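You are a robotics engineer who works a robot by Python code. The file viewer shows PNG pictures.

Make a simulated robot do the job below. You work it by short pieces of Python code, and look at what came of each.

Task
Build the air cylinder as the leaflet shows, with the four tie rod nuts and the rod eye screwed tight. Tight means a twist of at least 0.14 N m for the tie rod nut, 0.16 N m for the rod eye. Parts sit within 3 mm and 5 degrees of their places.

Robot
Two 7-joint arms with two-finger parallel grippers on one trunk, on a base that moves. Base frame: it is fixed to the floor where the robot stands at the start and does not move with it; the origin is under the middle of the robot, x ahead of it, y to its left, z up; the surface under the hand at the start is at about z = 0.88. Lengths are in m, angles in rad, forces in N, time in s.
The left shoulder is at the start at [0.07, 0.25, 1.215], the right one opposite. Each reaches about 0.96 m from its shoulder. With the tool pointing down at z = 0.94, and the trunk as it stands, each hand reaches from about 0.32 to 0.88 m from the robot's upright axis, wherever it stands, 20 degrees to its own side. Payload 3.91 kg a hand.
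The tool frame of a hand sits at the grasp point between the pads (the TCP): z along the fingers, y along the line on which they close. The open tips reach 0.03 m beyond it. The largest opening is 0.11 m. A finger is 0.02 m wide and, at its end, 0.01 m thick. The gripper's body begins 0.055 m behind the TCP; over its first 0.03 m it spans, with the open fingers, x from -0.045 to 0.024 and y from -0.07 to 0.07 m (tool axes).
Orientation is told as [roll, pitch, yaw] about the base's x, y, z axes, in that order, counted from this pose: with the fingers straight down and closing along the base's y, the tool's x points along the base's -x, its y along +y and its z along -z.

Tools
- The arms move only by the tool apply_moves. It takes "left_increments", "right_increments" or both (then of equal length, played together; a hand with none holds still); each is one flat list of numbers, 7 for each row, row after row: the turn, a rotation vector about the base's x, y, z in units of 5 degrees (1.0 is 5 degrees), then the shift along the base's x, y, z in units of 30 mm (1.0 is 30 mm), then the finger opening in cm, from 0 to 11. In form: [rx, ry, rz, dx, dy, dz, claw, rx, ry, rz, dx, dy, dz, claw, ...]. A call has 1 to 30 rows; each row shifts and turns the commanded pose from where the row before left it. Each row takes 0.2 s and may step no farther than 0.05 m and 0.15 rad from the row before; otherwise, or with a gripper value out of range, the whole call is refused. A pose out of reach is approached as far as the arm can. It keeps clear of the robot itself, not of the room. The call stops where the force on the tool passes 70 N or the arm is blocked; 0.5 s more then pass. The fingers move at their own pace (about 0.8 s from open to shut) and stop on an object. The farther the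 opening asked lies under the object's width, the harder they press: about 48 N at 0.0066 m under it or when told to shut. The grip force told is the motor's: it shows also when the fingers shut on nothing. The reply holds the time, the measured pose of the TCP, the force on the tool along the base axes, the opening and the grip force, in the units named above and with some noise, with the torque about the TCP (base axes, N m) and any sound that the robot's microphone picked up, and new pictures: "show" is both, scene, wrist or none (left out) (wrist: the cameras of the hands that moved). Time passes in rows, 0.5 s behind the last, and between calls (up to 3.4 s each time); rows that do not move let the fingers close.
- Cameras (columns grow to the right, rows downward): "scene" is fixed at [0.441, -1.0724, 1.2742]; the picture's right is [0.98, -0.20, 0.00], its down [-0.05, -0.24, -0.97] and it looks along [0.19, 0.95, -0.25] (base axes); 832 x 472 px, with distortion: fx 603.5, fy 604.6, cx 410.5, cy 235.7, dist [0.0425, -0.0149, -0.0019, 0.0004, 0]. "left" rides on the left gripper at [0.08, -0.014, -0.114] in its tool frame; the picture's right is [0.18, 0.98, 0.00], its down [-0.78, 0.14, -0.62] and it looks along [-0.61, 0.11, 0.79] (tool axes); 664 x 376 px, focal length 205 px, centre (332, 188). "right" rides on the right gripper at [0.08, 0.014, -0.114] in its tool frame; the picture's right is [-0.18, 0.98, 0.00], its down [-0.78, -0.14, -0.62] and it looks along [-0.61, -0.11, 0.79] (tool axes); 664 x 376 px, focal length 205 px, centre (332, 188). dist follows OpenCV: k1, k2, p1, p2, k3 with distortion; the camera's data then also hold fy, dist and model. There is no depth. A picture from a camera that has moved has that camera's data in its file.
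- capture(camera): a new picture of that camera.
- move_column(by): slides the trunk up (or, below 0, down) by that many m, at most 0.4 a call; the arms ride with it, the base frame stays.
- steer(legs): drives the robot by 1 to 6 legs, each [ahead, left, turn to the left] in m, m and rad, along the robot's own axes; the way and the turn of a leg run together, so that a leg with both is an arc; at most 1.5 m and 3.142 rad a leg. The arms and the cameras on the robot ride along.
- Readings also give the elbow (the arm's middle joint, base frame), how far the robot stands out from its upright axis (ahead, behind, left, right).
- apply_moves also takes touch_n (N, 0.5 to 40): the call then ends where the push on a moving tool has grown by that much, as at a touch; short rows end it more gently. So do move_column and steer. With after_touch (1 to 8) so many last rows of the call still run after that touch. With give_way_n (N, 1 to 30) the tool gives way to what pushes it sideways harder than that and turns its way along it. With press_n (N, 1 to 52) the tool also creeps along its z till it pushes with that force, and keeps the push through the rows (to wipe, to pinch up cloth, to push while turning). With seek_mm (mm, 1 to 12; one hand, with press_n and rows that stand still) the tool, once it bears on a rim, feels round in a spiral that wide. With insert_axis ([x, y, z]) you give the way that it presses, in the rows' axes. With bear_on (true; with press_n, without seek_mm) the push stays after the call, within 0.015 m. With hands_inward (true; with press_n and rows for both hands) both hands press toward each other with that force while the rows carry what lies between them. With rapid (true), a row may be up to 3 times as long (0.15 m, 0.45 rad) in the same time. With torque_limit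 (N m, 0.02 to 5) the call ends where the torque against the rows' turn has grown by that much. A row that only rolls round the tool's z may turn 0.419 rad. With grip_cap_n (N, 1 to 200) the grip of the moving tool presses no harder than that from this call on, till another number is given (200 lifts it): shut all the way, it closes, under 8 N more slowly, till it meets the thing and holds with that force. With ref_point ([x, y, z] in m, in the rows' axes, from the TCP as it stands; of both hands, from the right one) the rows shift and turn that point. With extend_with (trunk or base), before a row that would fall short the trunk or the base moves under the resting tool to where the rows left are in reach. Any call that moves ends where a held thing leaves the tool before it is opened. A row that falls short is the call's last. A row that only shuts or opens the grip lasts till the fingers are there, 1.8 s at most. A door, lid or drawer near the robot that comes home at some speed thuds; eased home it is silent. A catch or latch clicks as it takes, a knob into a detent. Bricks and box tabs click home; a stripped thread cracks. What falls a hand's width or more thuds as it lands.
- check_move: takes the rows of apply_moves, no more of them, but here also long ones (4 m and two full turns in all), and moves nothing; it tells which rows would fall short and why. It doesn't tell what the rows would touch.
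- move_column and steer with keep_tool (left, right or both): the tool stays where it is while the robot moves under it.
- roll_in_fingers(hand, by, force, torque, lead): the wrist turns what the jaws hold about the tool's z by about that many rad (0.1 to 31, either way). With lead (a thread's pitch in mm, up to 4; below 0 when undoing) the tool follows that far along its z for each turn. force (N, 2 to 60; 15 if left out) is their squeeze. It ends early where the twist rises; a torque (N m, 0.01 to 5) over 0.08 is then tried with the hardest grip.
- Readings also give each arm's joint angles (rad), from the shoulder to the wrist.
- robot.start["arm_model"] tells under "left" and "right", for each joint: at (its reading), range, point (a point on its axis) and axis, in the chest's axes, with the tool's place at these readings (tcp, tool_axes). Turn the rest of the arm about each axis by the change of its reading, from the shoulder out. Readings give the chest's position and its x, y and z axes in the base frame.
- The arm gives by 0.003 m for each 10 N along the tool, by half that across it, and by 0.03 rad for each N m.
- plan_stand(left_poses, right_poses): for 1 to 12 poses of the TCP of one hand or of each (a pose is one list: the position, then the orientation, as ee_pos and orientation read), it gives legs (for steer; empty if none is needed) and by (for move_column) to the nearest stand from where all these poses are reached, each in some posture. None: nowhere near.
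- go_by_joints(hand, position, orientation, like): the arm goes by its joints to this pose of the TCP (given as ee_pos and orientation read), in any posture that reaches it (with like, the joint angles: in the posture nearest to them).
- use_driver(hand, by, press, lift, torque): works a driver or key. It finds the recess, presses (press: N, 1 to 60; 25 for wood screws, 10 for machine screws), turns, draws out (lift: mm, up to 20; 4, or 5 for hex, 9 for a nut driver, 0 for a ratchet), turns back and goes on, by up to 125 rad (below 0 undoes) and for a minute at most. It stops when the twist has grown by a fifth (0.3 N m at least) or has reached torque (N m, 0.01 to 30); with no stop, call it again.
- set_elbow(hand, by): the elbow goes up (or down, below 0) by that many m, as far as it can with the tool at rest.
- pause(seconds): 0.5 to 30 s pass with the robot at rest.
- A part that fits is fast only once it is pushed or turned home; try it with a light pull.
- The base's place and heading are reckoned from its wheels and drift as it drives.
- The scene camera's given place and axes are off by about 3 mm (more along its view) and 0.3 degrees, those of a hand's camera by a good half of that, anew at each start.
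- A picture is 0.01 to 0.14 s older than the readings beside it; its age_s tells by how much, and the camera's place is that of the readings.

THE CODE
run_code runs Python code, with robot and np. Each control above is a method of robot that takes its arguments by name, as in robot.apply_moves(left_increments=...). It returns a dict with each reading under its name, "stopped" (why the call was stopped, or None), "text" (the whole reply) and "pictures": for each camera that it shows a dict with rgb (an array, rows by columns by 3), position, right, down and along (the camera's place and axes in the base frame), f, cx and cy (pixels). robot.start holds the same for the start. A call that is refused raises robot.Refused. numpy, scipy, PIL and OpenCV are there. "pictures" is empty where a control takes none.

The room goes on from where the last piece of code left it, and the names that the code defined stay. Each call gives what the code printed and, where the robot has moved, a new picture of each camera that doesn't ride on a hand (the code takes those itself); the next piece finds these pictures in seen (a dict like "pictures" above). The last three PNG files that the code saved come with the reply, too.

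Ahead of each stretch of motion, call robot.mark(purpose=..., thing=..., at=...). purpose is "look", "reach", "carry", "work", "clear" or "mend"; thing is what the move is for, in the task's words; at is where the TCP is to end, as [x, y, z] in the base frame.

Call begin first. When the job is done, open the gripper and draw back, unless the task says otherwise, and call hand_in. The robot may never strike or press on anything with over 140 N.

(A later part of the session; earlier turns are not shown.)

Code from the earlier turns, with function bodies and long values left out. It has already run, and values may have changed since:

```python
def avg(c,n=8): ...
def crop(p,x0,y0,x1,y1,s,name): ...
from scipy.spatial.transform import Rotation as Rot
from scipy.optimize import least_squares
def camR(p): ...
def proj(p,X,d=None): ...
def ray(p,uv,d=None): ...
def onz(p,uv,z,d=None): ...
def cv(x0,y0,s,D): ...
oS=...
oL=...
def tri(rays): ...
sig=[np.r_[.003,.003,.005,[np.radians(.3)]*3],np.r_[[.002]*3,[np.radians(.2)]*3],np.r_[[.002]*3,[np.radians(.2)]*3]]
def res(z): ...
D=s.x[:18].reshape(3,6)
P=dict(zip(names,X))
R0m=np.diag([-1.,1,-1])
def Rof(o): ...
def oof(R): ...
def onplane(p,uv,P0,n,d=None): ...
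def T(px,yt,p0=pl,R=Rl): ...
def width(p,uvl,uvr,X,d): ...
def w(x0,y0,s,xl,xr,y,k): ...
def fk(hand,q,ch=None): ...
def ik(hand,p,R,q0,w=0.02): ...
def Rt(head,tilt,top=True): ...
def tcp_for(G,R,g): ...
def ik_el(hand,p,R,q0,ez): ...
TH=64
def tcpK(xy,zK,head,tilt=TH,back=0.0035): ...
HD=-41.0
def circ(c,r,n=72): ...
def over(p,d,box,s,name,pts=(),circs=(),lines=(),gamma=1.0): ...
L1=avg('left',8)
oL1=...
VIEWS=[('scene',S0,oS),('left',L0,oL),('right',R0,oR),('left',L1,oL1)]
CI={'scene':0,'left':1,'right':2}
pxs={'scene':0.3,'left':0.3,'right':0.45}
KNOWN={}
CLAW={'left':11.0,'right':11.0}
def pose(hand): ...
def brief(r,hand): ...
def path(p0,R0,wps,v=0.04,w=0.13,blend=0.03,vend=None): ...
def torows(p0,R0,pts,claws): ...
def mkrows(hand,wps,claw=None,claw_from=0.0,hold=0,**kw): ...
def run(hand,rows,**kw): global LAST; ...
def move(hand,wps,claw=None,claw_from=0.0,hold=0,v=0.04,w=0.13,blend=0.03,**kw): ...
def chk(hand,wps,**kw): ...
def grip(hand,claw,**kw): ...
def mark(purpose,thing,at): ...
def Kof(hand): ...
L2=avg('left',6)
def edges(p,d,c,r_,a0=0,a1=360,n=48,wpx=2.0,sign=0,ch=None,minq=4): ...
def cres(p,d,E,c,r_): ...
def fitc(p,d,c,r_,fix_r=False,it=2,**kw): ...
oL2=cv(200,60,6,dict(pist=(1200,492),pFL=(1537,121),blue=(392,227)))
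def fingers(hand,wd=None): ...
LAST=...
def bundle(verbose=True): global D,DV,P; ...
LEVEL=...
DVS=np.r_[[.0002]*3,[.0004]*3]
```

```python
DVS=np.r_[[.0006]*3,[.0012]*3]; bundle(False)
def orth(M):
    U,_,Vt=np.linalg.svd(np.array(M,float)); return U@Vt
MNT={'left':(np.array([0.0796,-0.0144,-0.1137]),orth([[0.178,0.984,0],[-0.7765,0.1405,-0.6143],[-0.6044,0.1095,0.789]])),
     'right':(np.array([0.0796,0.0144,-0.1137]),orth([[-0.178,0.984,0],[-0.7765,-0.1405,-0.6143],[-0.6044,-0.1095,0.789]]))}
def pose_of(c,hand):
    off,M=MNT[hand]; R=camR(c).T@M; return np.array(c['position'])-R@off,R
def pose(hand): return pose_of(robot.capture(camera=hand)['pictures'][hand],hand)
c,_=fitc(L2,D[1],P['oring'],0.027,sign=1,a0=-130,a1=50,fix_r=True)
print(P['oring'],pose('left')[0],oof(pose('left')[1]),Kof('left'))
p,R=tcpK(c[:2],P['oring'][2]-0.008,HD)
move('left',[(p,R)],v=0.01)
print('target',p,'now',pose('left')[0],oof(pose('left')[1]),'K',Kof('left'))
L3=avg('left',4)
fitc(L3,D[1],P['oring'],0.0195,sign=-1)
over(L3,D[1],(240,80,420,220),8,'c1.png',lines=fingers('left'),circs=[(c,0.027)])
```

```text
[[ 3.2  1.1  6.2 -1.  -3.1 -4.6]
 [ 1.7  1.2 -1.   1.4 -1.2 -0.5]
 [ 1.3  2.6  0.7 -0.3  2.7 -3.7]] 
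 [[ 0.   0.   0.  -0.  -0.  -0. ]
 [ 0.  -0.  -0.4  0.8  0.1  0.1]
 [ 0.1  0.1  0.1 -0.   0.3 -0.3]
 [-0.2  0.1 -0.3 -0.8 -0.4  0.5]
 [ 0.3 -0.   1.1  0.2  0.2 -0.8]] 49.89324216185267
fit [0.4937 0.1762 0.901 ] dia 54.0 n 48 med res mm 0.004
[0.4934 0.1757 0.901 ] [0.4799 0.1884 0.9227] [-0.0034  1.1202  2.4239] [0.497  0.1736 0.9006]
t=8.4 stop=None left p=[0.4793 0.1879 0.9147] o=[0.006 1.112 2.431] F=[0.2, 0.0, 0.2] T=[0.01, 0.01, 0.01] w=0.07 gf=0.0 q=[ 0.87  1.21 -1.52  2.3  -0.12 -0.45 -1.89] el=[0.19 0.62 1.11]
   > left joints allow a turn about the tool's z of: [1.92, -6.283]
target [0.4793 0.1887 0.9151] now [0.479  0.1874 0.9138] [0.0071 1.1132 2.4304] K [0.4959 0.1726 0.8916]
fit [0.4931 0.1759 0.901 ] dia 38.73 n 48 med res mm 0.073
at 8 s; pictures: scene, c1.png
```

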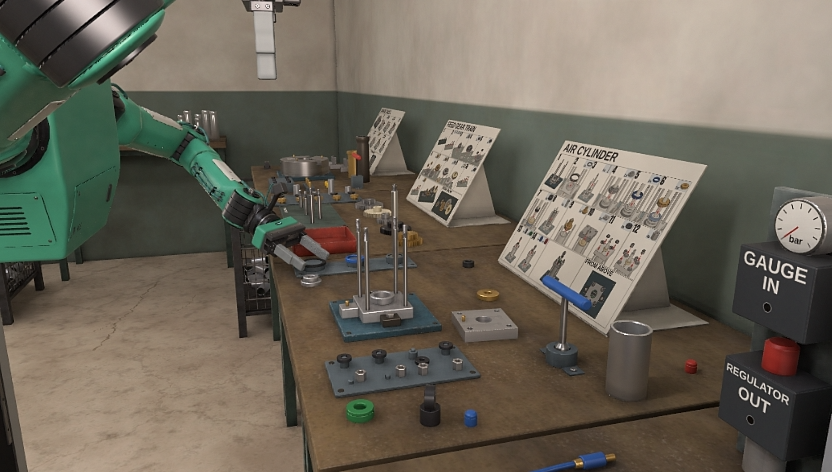

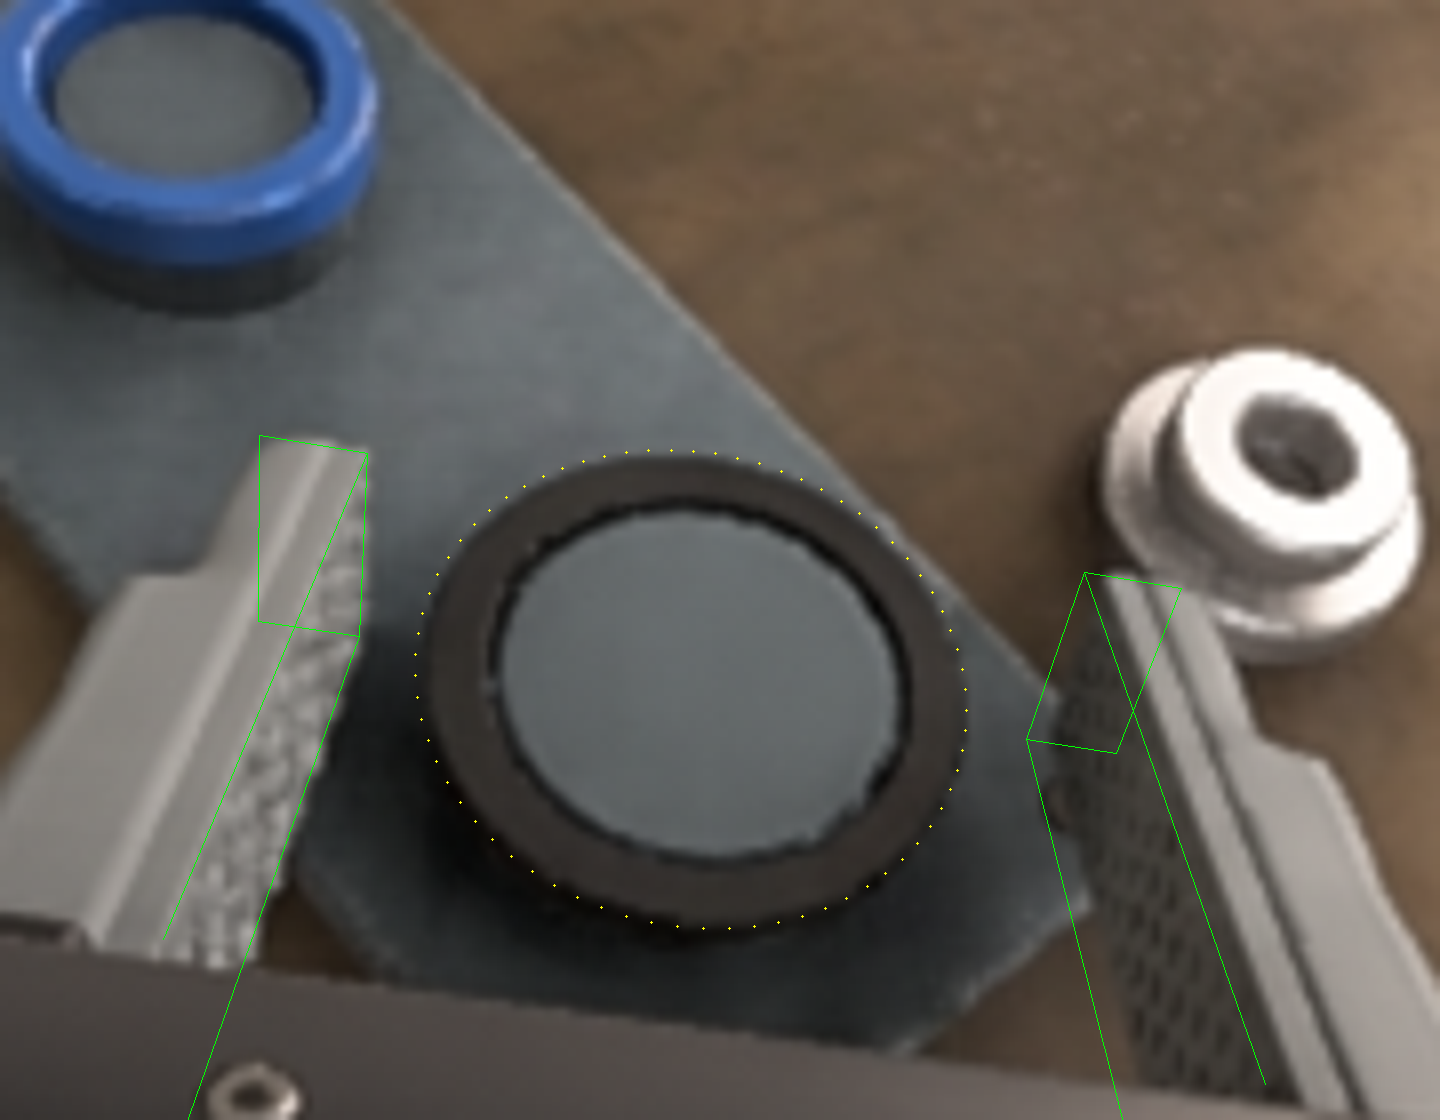

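```python
CMD={'left':(np.array([0.4791,0.1883,0.9148]),Rt(HD,TH)),'right':(np.array([0.4322,-0.2541,1.3035]),R0m.copy())}
def pose_cam(hand): return pose_of(robot.capture(camera=hand)['pictures'][hand],hand)
def pose_read(hand): return np.array(LAST[hand+'_ee_pos'],float),Rof(LAST[hand+'_orientation'])
def pose(hand): return CMD[hand][0].copy(),CMD[hand][1].copy()
def resync(hand):
    a,Ra=pose_cam(hand);b,Rb=pose_read(hand);CMD[hand]=((a+b)/2,orth(Ra+Rb))
def dev(hand):
    p,R=pose(hand);a,Ra=pose_cam(hand);b,Rb=pose_read(hand)
    print('   cmd',p,'cam-cmd',((a-p)*1000).round(1),(Rot.from_matrix(Ra@R.T).as_rotvec()*1000).round(0),'read-cmd',((b-p)*1000).round(1),(Rot.from_matrix(Rb@R.T).as_rotvec()*1000).round(0))
def run(hand,rows,sync=False,**kw):
    global LAST
    for i in range(0,len(rows),30):
        ch=rows[i:i+30]
        LAST=robot.apply_moves(**{hand+'_increments':[float(x) for x in ch.ravel()]},**kw); CLAW[hand]=float(ch[-1,6])
        p,R=CMD[hand]
        for row in ch: p=p+row[3:6]*0.03; R=Rot.from_rotvec(row[:3]*np.radians(5)).as_matrix()@R
        CMD[hand]=(p,R)
        if LAST['stopped']: break
    brief(LAST,hand); dev(hand)
    if LAST['stopped'] or sync or 'press_n' in kw or 'give_way_n' in kw: resync(hand); print('   resynced',CMD[hand][0])
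    return LAST
grip('left',4.7,grip_cap_n=30)
L4=avg('left',4)
over(L4,D[1],(240,80,420,220),8,'c1.png',lines=fingers('left'),circs=[(c,0.027)])
```

```text
t=9.5 stop=None left p=[0.4795 0.1893 0.9149] o=[0.006 1.117 2.433] F=[0.4, -0.3, 0.6] T=[-0.01, 0.06, 0.05] w=0.0526 gf=26.6 q=[ 0.87  1.21 -1.52  2.29 -0.13 -0.45 -1.88] el=[0.19 0.62 1.11]
   > left joints allow a turn about the tool's z of: [1.92, -6.283]
   cmd [0.4791 0.1883 0.9148] cam-cmd [ 1.2 -0.1  0.8] [-1.  3. -0.] read-cmd [0.4 1.  0.1] [-2.  2.  2.]
at 10 s; pictures: scene, c1.png
```

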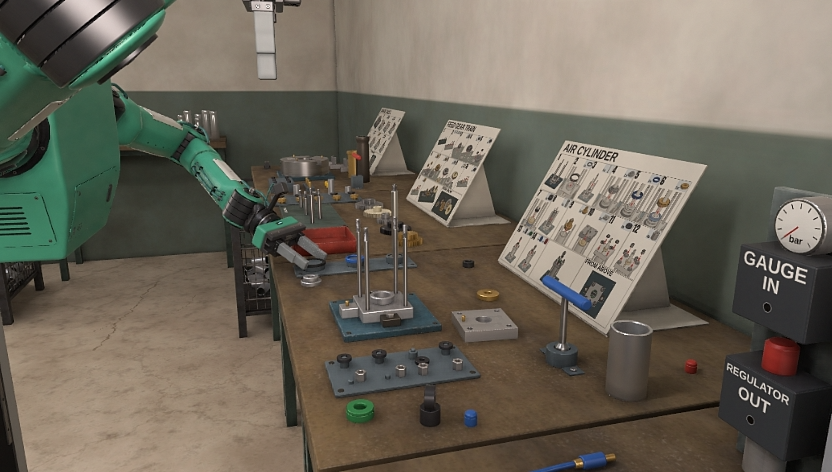

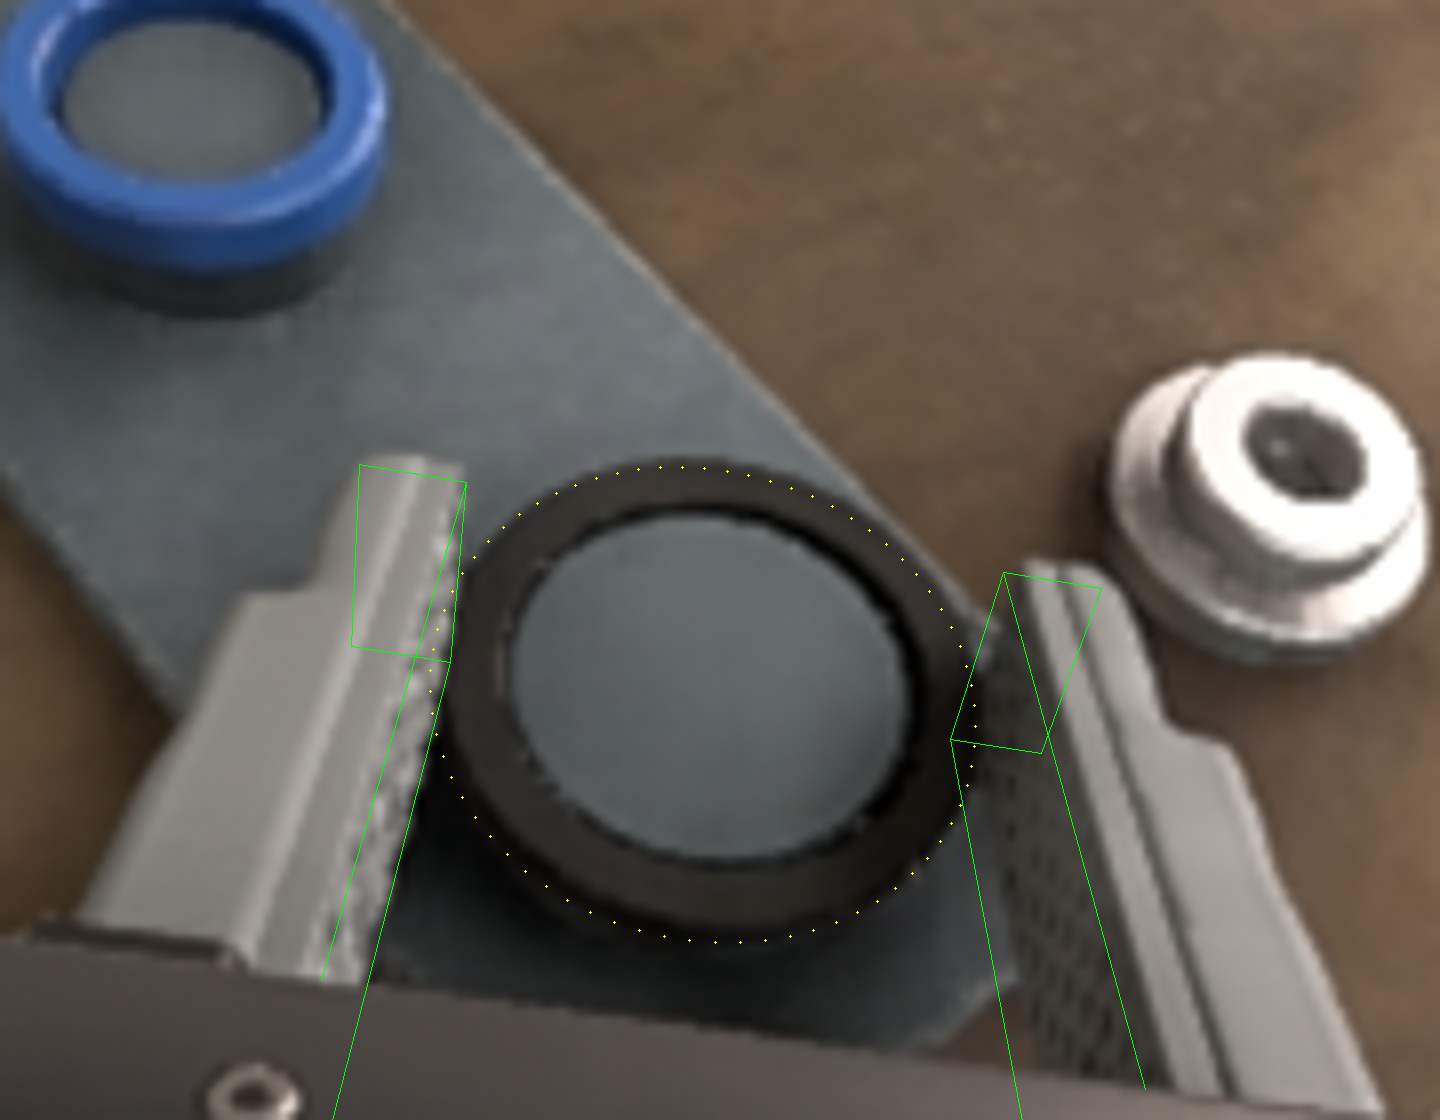

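```python
def campic(hand,n=6):
    q=avg(hand,n); p,R=pose(hand); off,M=MNT[hand]; q['given']=(q['position'],camR(q))
    Rc=M@R.T; q['position']=p+R@off; q['right'],q['down'],q['along']=Rc; q['tcp']=(p,R); return q
CYL=np.mean([P[k][:2] for k in ('At','Bt','Ct','Dt','Ab','Bb','Cb','Db')],0); print(CYL,P['spig'])
ang=np.degrees(np.arctan2(*(P['Bt']+P['Bb']-P['Ct']-P['Cb'])[[1,0]])),np.degrees(np.arctan2(*(P['Dt']+P['Db']-P['At']-P['Ab'])[[1,0]]));print(ang)
p0,R0_=pose('left')
pT,RT=tcpK(CYL,1.062,HD)
wps=[(p0+[0,0,0.05],None),(np.array([0.545,0.01,pT[2]]),None),(pT,RT)]
mark('carry','black seal ring',tcpK(CYL,0.9135,HD)[0])
chk('left',wps)
move('left',wps,v=0.04)
L5=campic('left')
over(L5,D[1],(200,0,520,240),5,'c1.png',pts=[P[k] for k in ('At','Bt','Ct','Dt','spig','port1','pFL','pFR','pNL','pNR','fA','fB','fC','fD')])
S1=avg('scene',4);crop(S1,280,140,440,300,8,'c2.png')
```

```text
[ 0.5942 -0.1169] [ 0.5934 -0.1162  0.9241]
(np.float64(-40.823986843535955), np.float64(49.12876892683332))
12 rows: every row is in reach
t=13.1 stop=None left p=[ 0.58   -0.1044  1.0846] o=[0.004 1.119 2.43 ] F=[0.3, 0.1, 0.2] T=[-0.05, 0.0, 0.0] w=0.0526 gf=26.5 q=[ 1.38  0.38 -1.49  2.    0.44 -1.02 -1.99] el=[0.44 0.38 1.14]
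   > left joints allow a turn about the tool's z of: [2.618, -3.142]
   cmd [ 0.5798 -0.1044  1.0841] cam-cmd [-0.7 -1.2 -0.5] [-1.  5. -1.] read-cmd [ 0.2 -0.   0.5] [-3. -0.  0.]
at 13 s; pictures: scene, c1.png, c2.png
```

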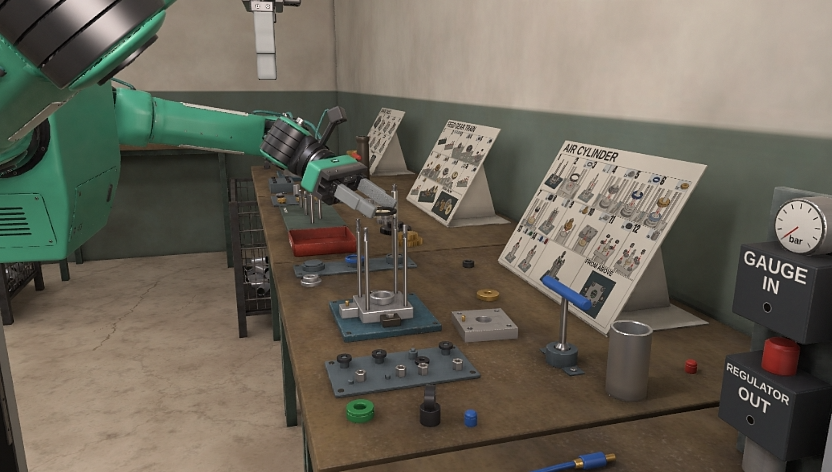

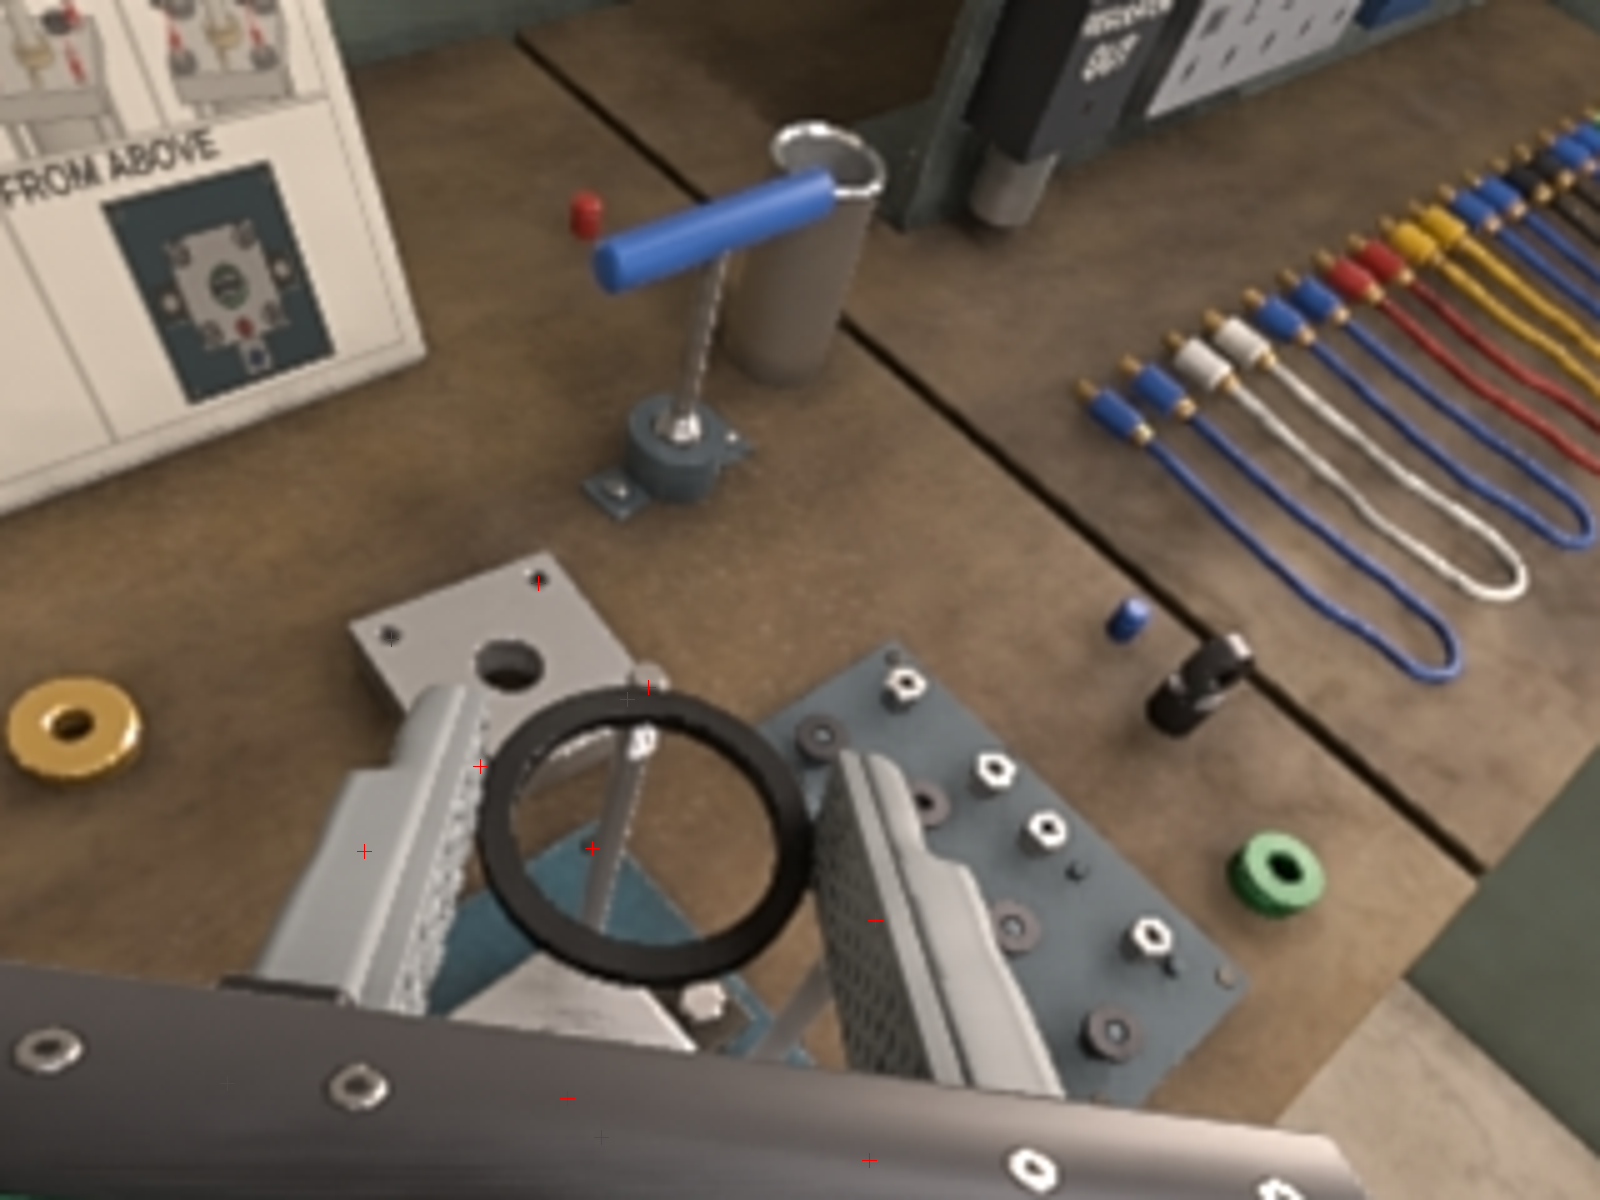

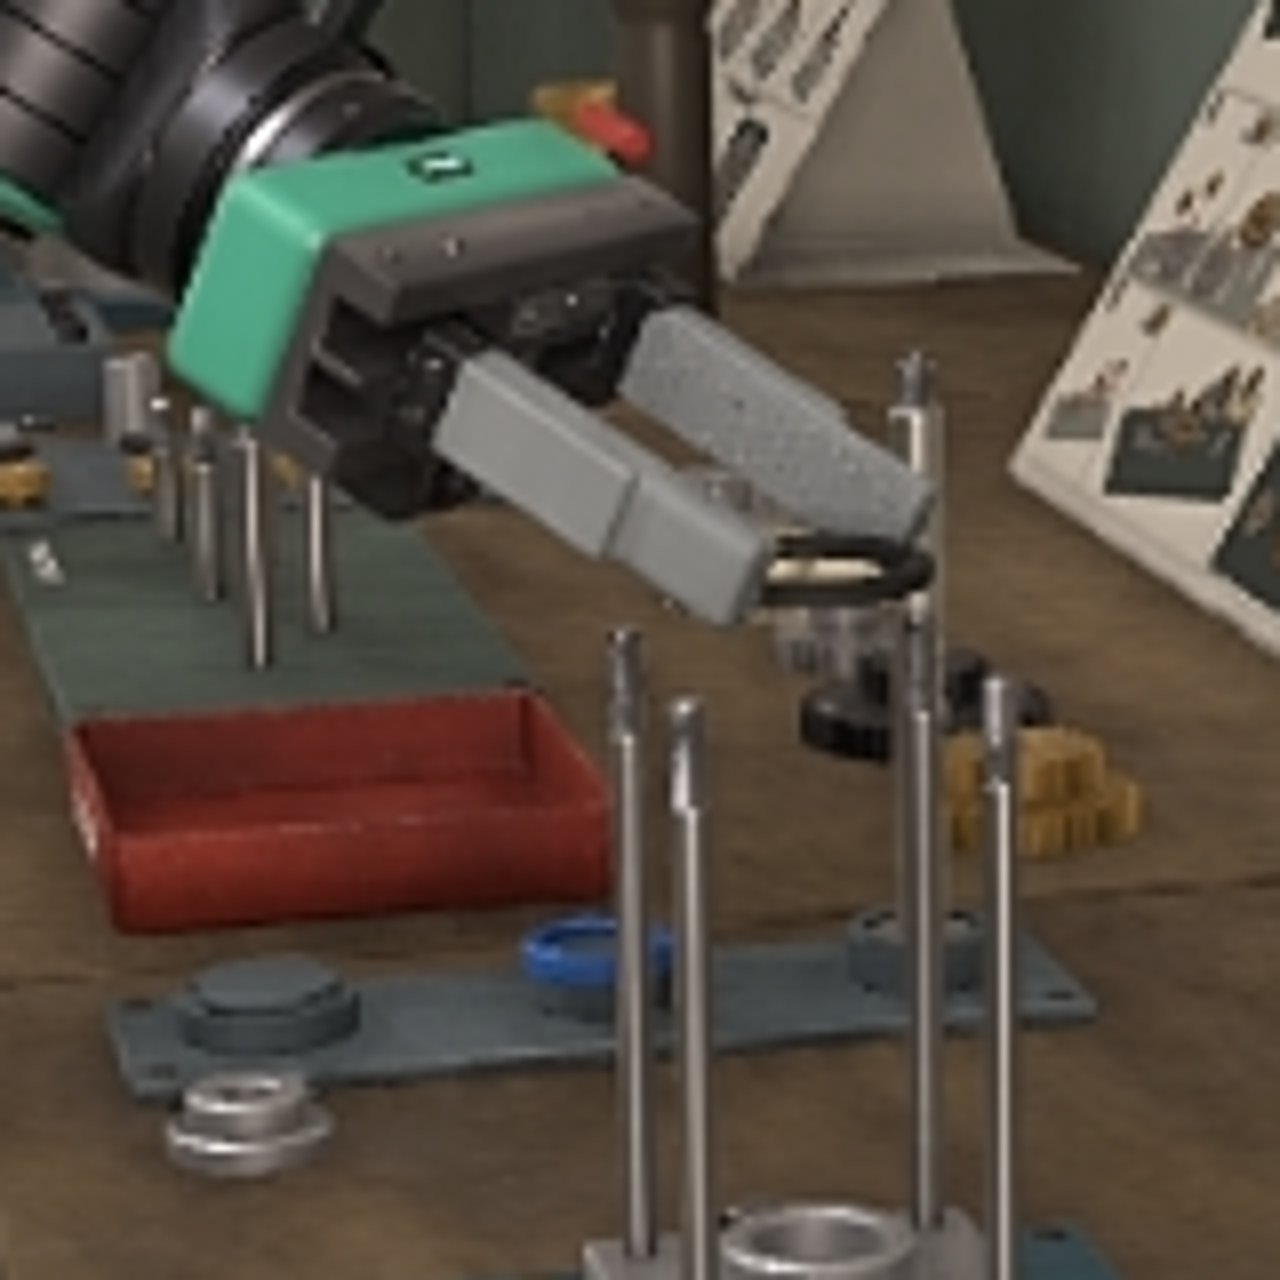

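```python
def setpose(q,hand,p,R):
    off,M=MNT[hand]; Rc=M@R.T; q['position']=p+R@off; q['right'],q['down'],q['along']=Rc; q['tcp']=(p,R)
setpose(L1,'left',np.array([0.4766,0.1863,0.9871]),Rt(HD,TH)); setpose(L2,'left',np.array([0.4797,0.1884,0.9226]),Rt(HD,TH))
oL5=cv(200,0,5,dict(fD=(390,635),fB=(538,579),fc=(510,666),gold=(72,722),w4=(822,736),w2=(1012,926),w1=(1113,1031),n4=(905,683),n3=(995,769),n2=(1047,829),n1=(1152,936),green=(1285,868),t2=(1226,977),t3=(894,657),pNR=(589,845),bcap=(1133,610),rcap=(585,204),tube=(828,160),Bt=(648,683)))
VIEWS.append(('left',L5,oL5)); DVS=np.r_[[.0007]*3,[.002]*3]; bundle(False)
CYL=np.mean([P[k][:2] for k in ('At','Bt','Ct','Dt','Ab','Bb','Cb','Db')],0); print(CYL,P['spig'],P['At'],P['Ab'],P['oring'])
p,R=pose('left')
zr=P['oring'][2]-0.9148+p[2]
c0=np.r_[CYL,zr]
co,ro=fitc(L5,D[1],c0,0.0265,sign=1,a0=-110,a1=30,wpx=2.5)
ci,ri=fitc(L5,D[1],c0,0.021,sign=-1,a0=70,a1=210,wpx=2.5)
over(L5,D[1],(280,120,380,210),14,'c1.png',circs=[(co,ro),(ci,ri),(co-[0,0,.004],ro),(ci-[0,0,.004],ri)],gamma=0.6)
crop(L5,40,0,300,150,6,'c2.png')
```

```text
[[ 3.2  0.8  4.3 -0.9 -3.5 -3.9]
 [ 1.7  1.1 -0.4  2.5 -0.7 -0.4]
 [ 1.2  2.6  0.2  0.1  2.4 -3.3]] 
 [[ 0.   0.   0.  -0.  -0.  -0. ]
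 [ 0.1  0.  -1.5  1.1 -0.5  0.1]
 [ 0.1  0.2  0.   0.   0.7 -0.9]
 [ 0.4 -0.4  0.3  1.   0.8  0.3]
 [-0.4  0.2  0.4 -3.6  0.4 -1.4]
 [ 0.   0.3 -0.   0.6 -1.   0.6]] 57.055787640847825
[ 0.5945 -0.117 ] [ 0.5938 -0.1162  0.924 ] [ 0.5648 -0.152   1.0487] [ 0.5653 -0.1497  0.9116] [0.4937 0.1761 0.9007]
fit [ 0.5937 -0.1178  1.0701] dia 53.0 n 48 med res mm 0.081
fit [ 0.5936 -0.1178  1.0701] dia 42.52 n 48 med res mm 0.08
at 13 s; pictures: c1.png, c2.png
```

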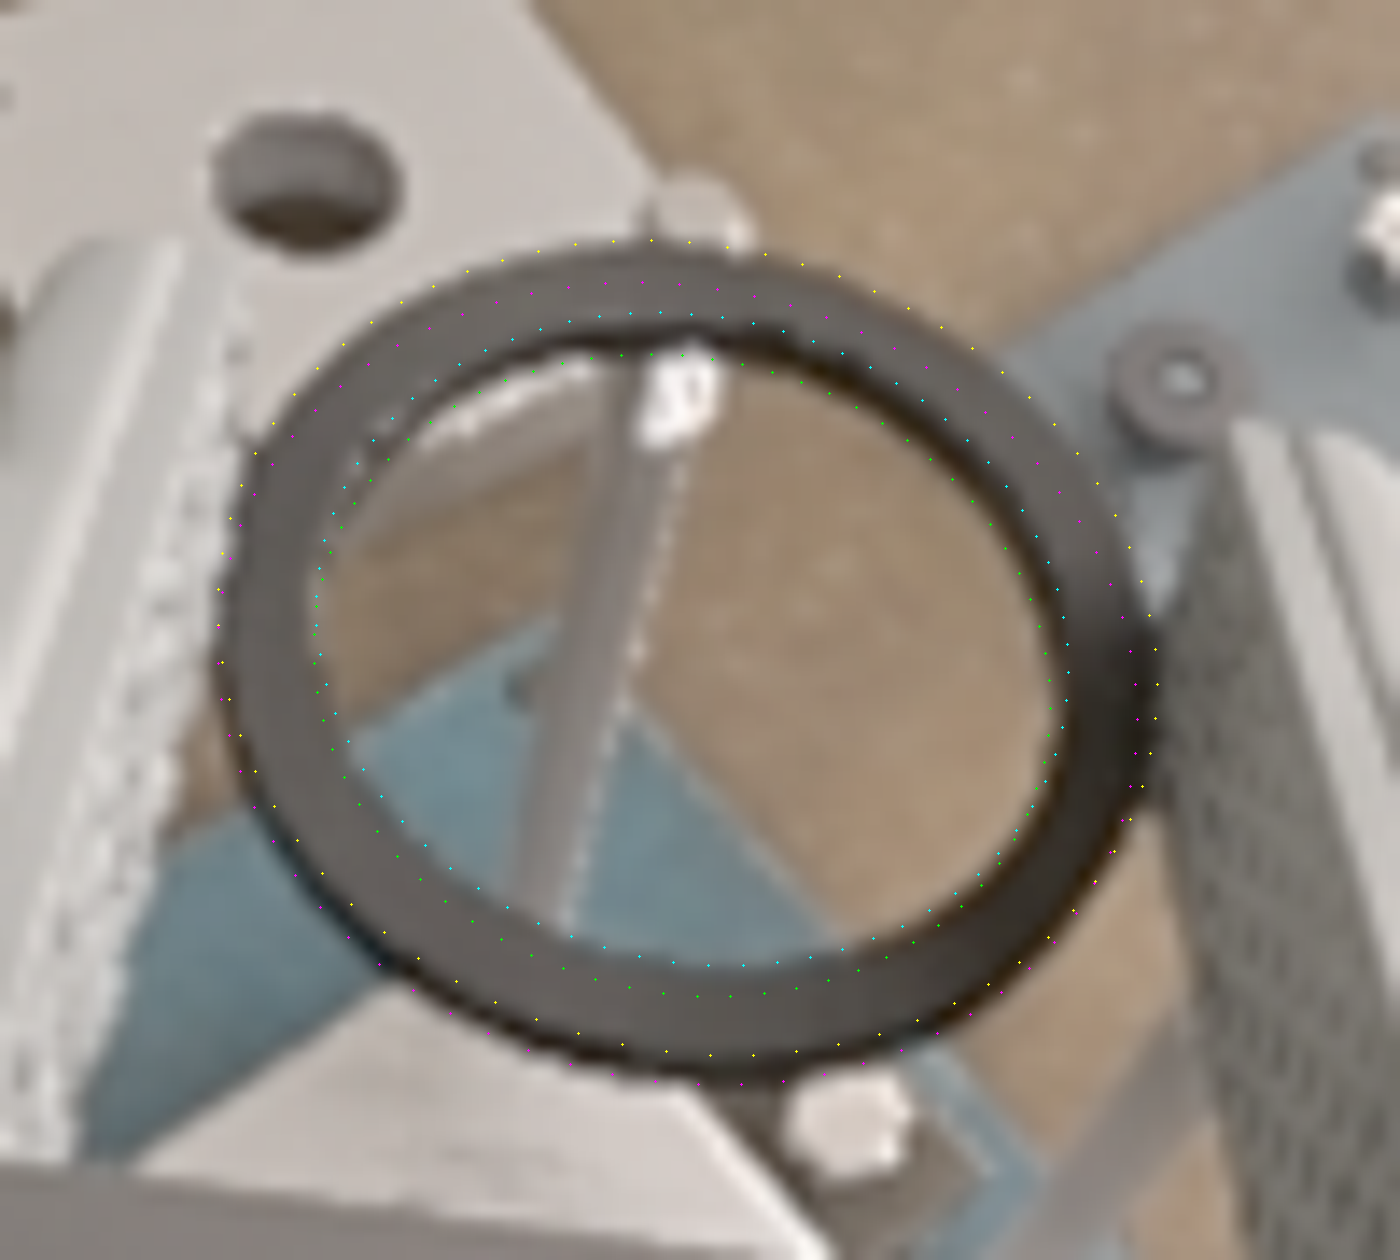

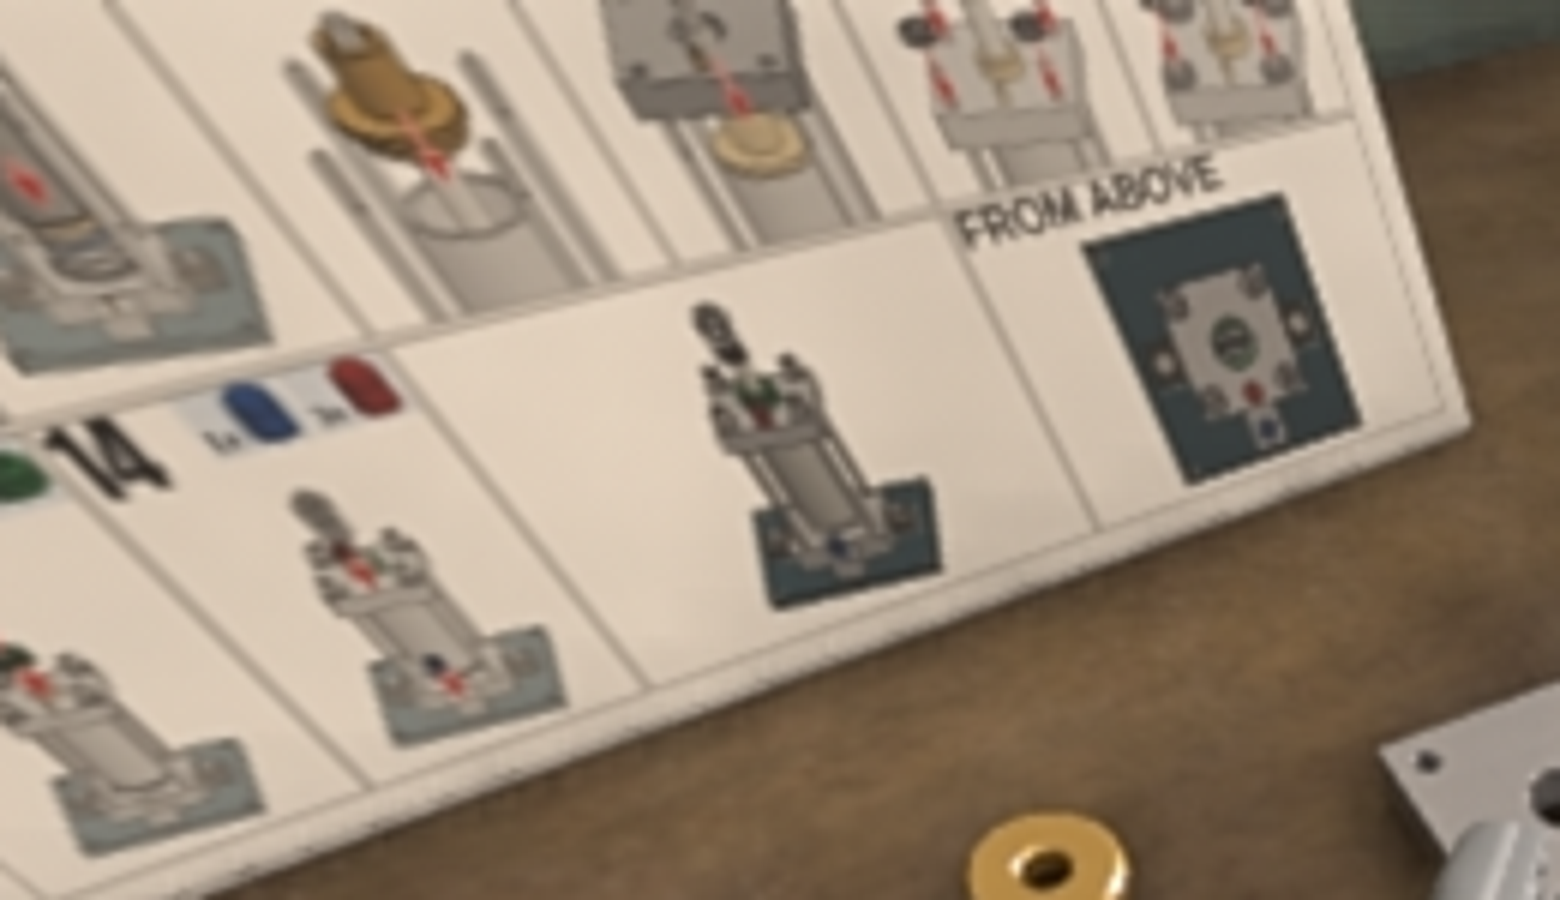

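```python
p,R=pose('left')
for uv in [(200+700/5,1055/5),(200+600/5,1040/5)]:
    X=onplane(L5,uv,p+R[:,0]*0.0235,R[:,0],D[1]); h=np.array([np.cos(np.radians(HD)),np.sin(np.radians(HD))]); print(R.T@(X-p),(X[:2]-CYL)@h,(P['Ct'][:2]-CYL)@h)
dxy=CYL-co[:2]
tgt=p+np.r_[dxy,0.933-zr]
move('left',[(tgt,None)],v=0.022)
L6=campic('left')
p,R=pose('left'); zr=P['oring'][2]-0.9148+p[2]
over(L6,D[1],(240,80,420,230),8,'c1.png',circs=[(np.r_[CYL,zr],0.0265),(np.r_[CYL,0.924],0.020),(np.r_[CYL,0.924],0.014)],gamma=0.8)
S1=avg('scene',4);crop(S1,310,220,440,340,10,'c2.png')
```

```text
[ 0.0235  0.0008 -0.0563] -0.05960502882719219 -0.04503142156784164
[ 0.0235 -0.0072 -0.056 ] -0.059404146409178474 -0.04503142156784164
t=15.5 stop=None left p=[ 0.5807 -0.1021  0.9479] o=[0.002 1.119 2.43 ] F=[0.0, 0.2, 0.3] T=[-0.03, -0.01, -0.02] w=0.0526 gf=26.0 q=[ 1.14  0.38 -1.59  1.89  0.13 -0.88 -1.92] el=[0.42 0.38 1.06]
   > left joints allow a turn about the tool's z of: [2.443, -2.967]
   cmd [ 0.5806 -0.1035  0.9471] cam-cmd [-0.3 -0.1  0.3] [-2.  3.  0.] read-cmd [0.1 1.4 0.8] [-2. -1.  2.]
at 16 s; pictures: scene, c1.png, c2.png
```

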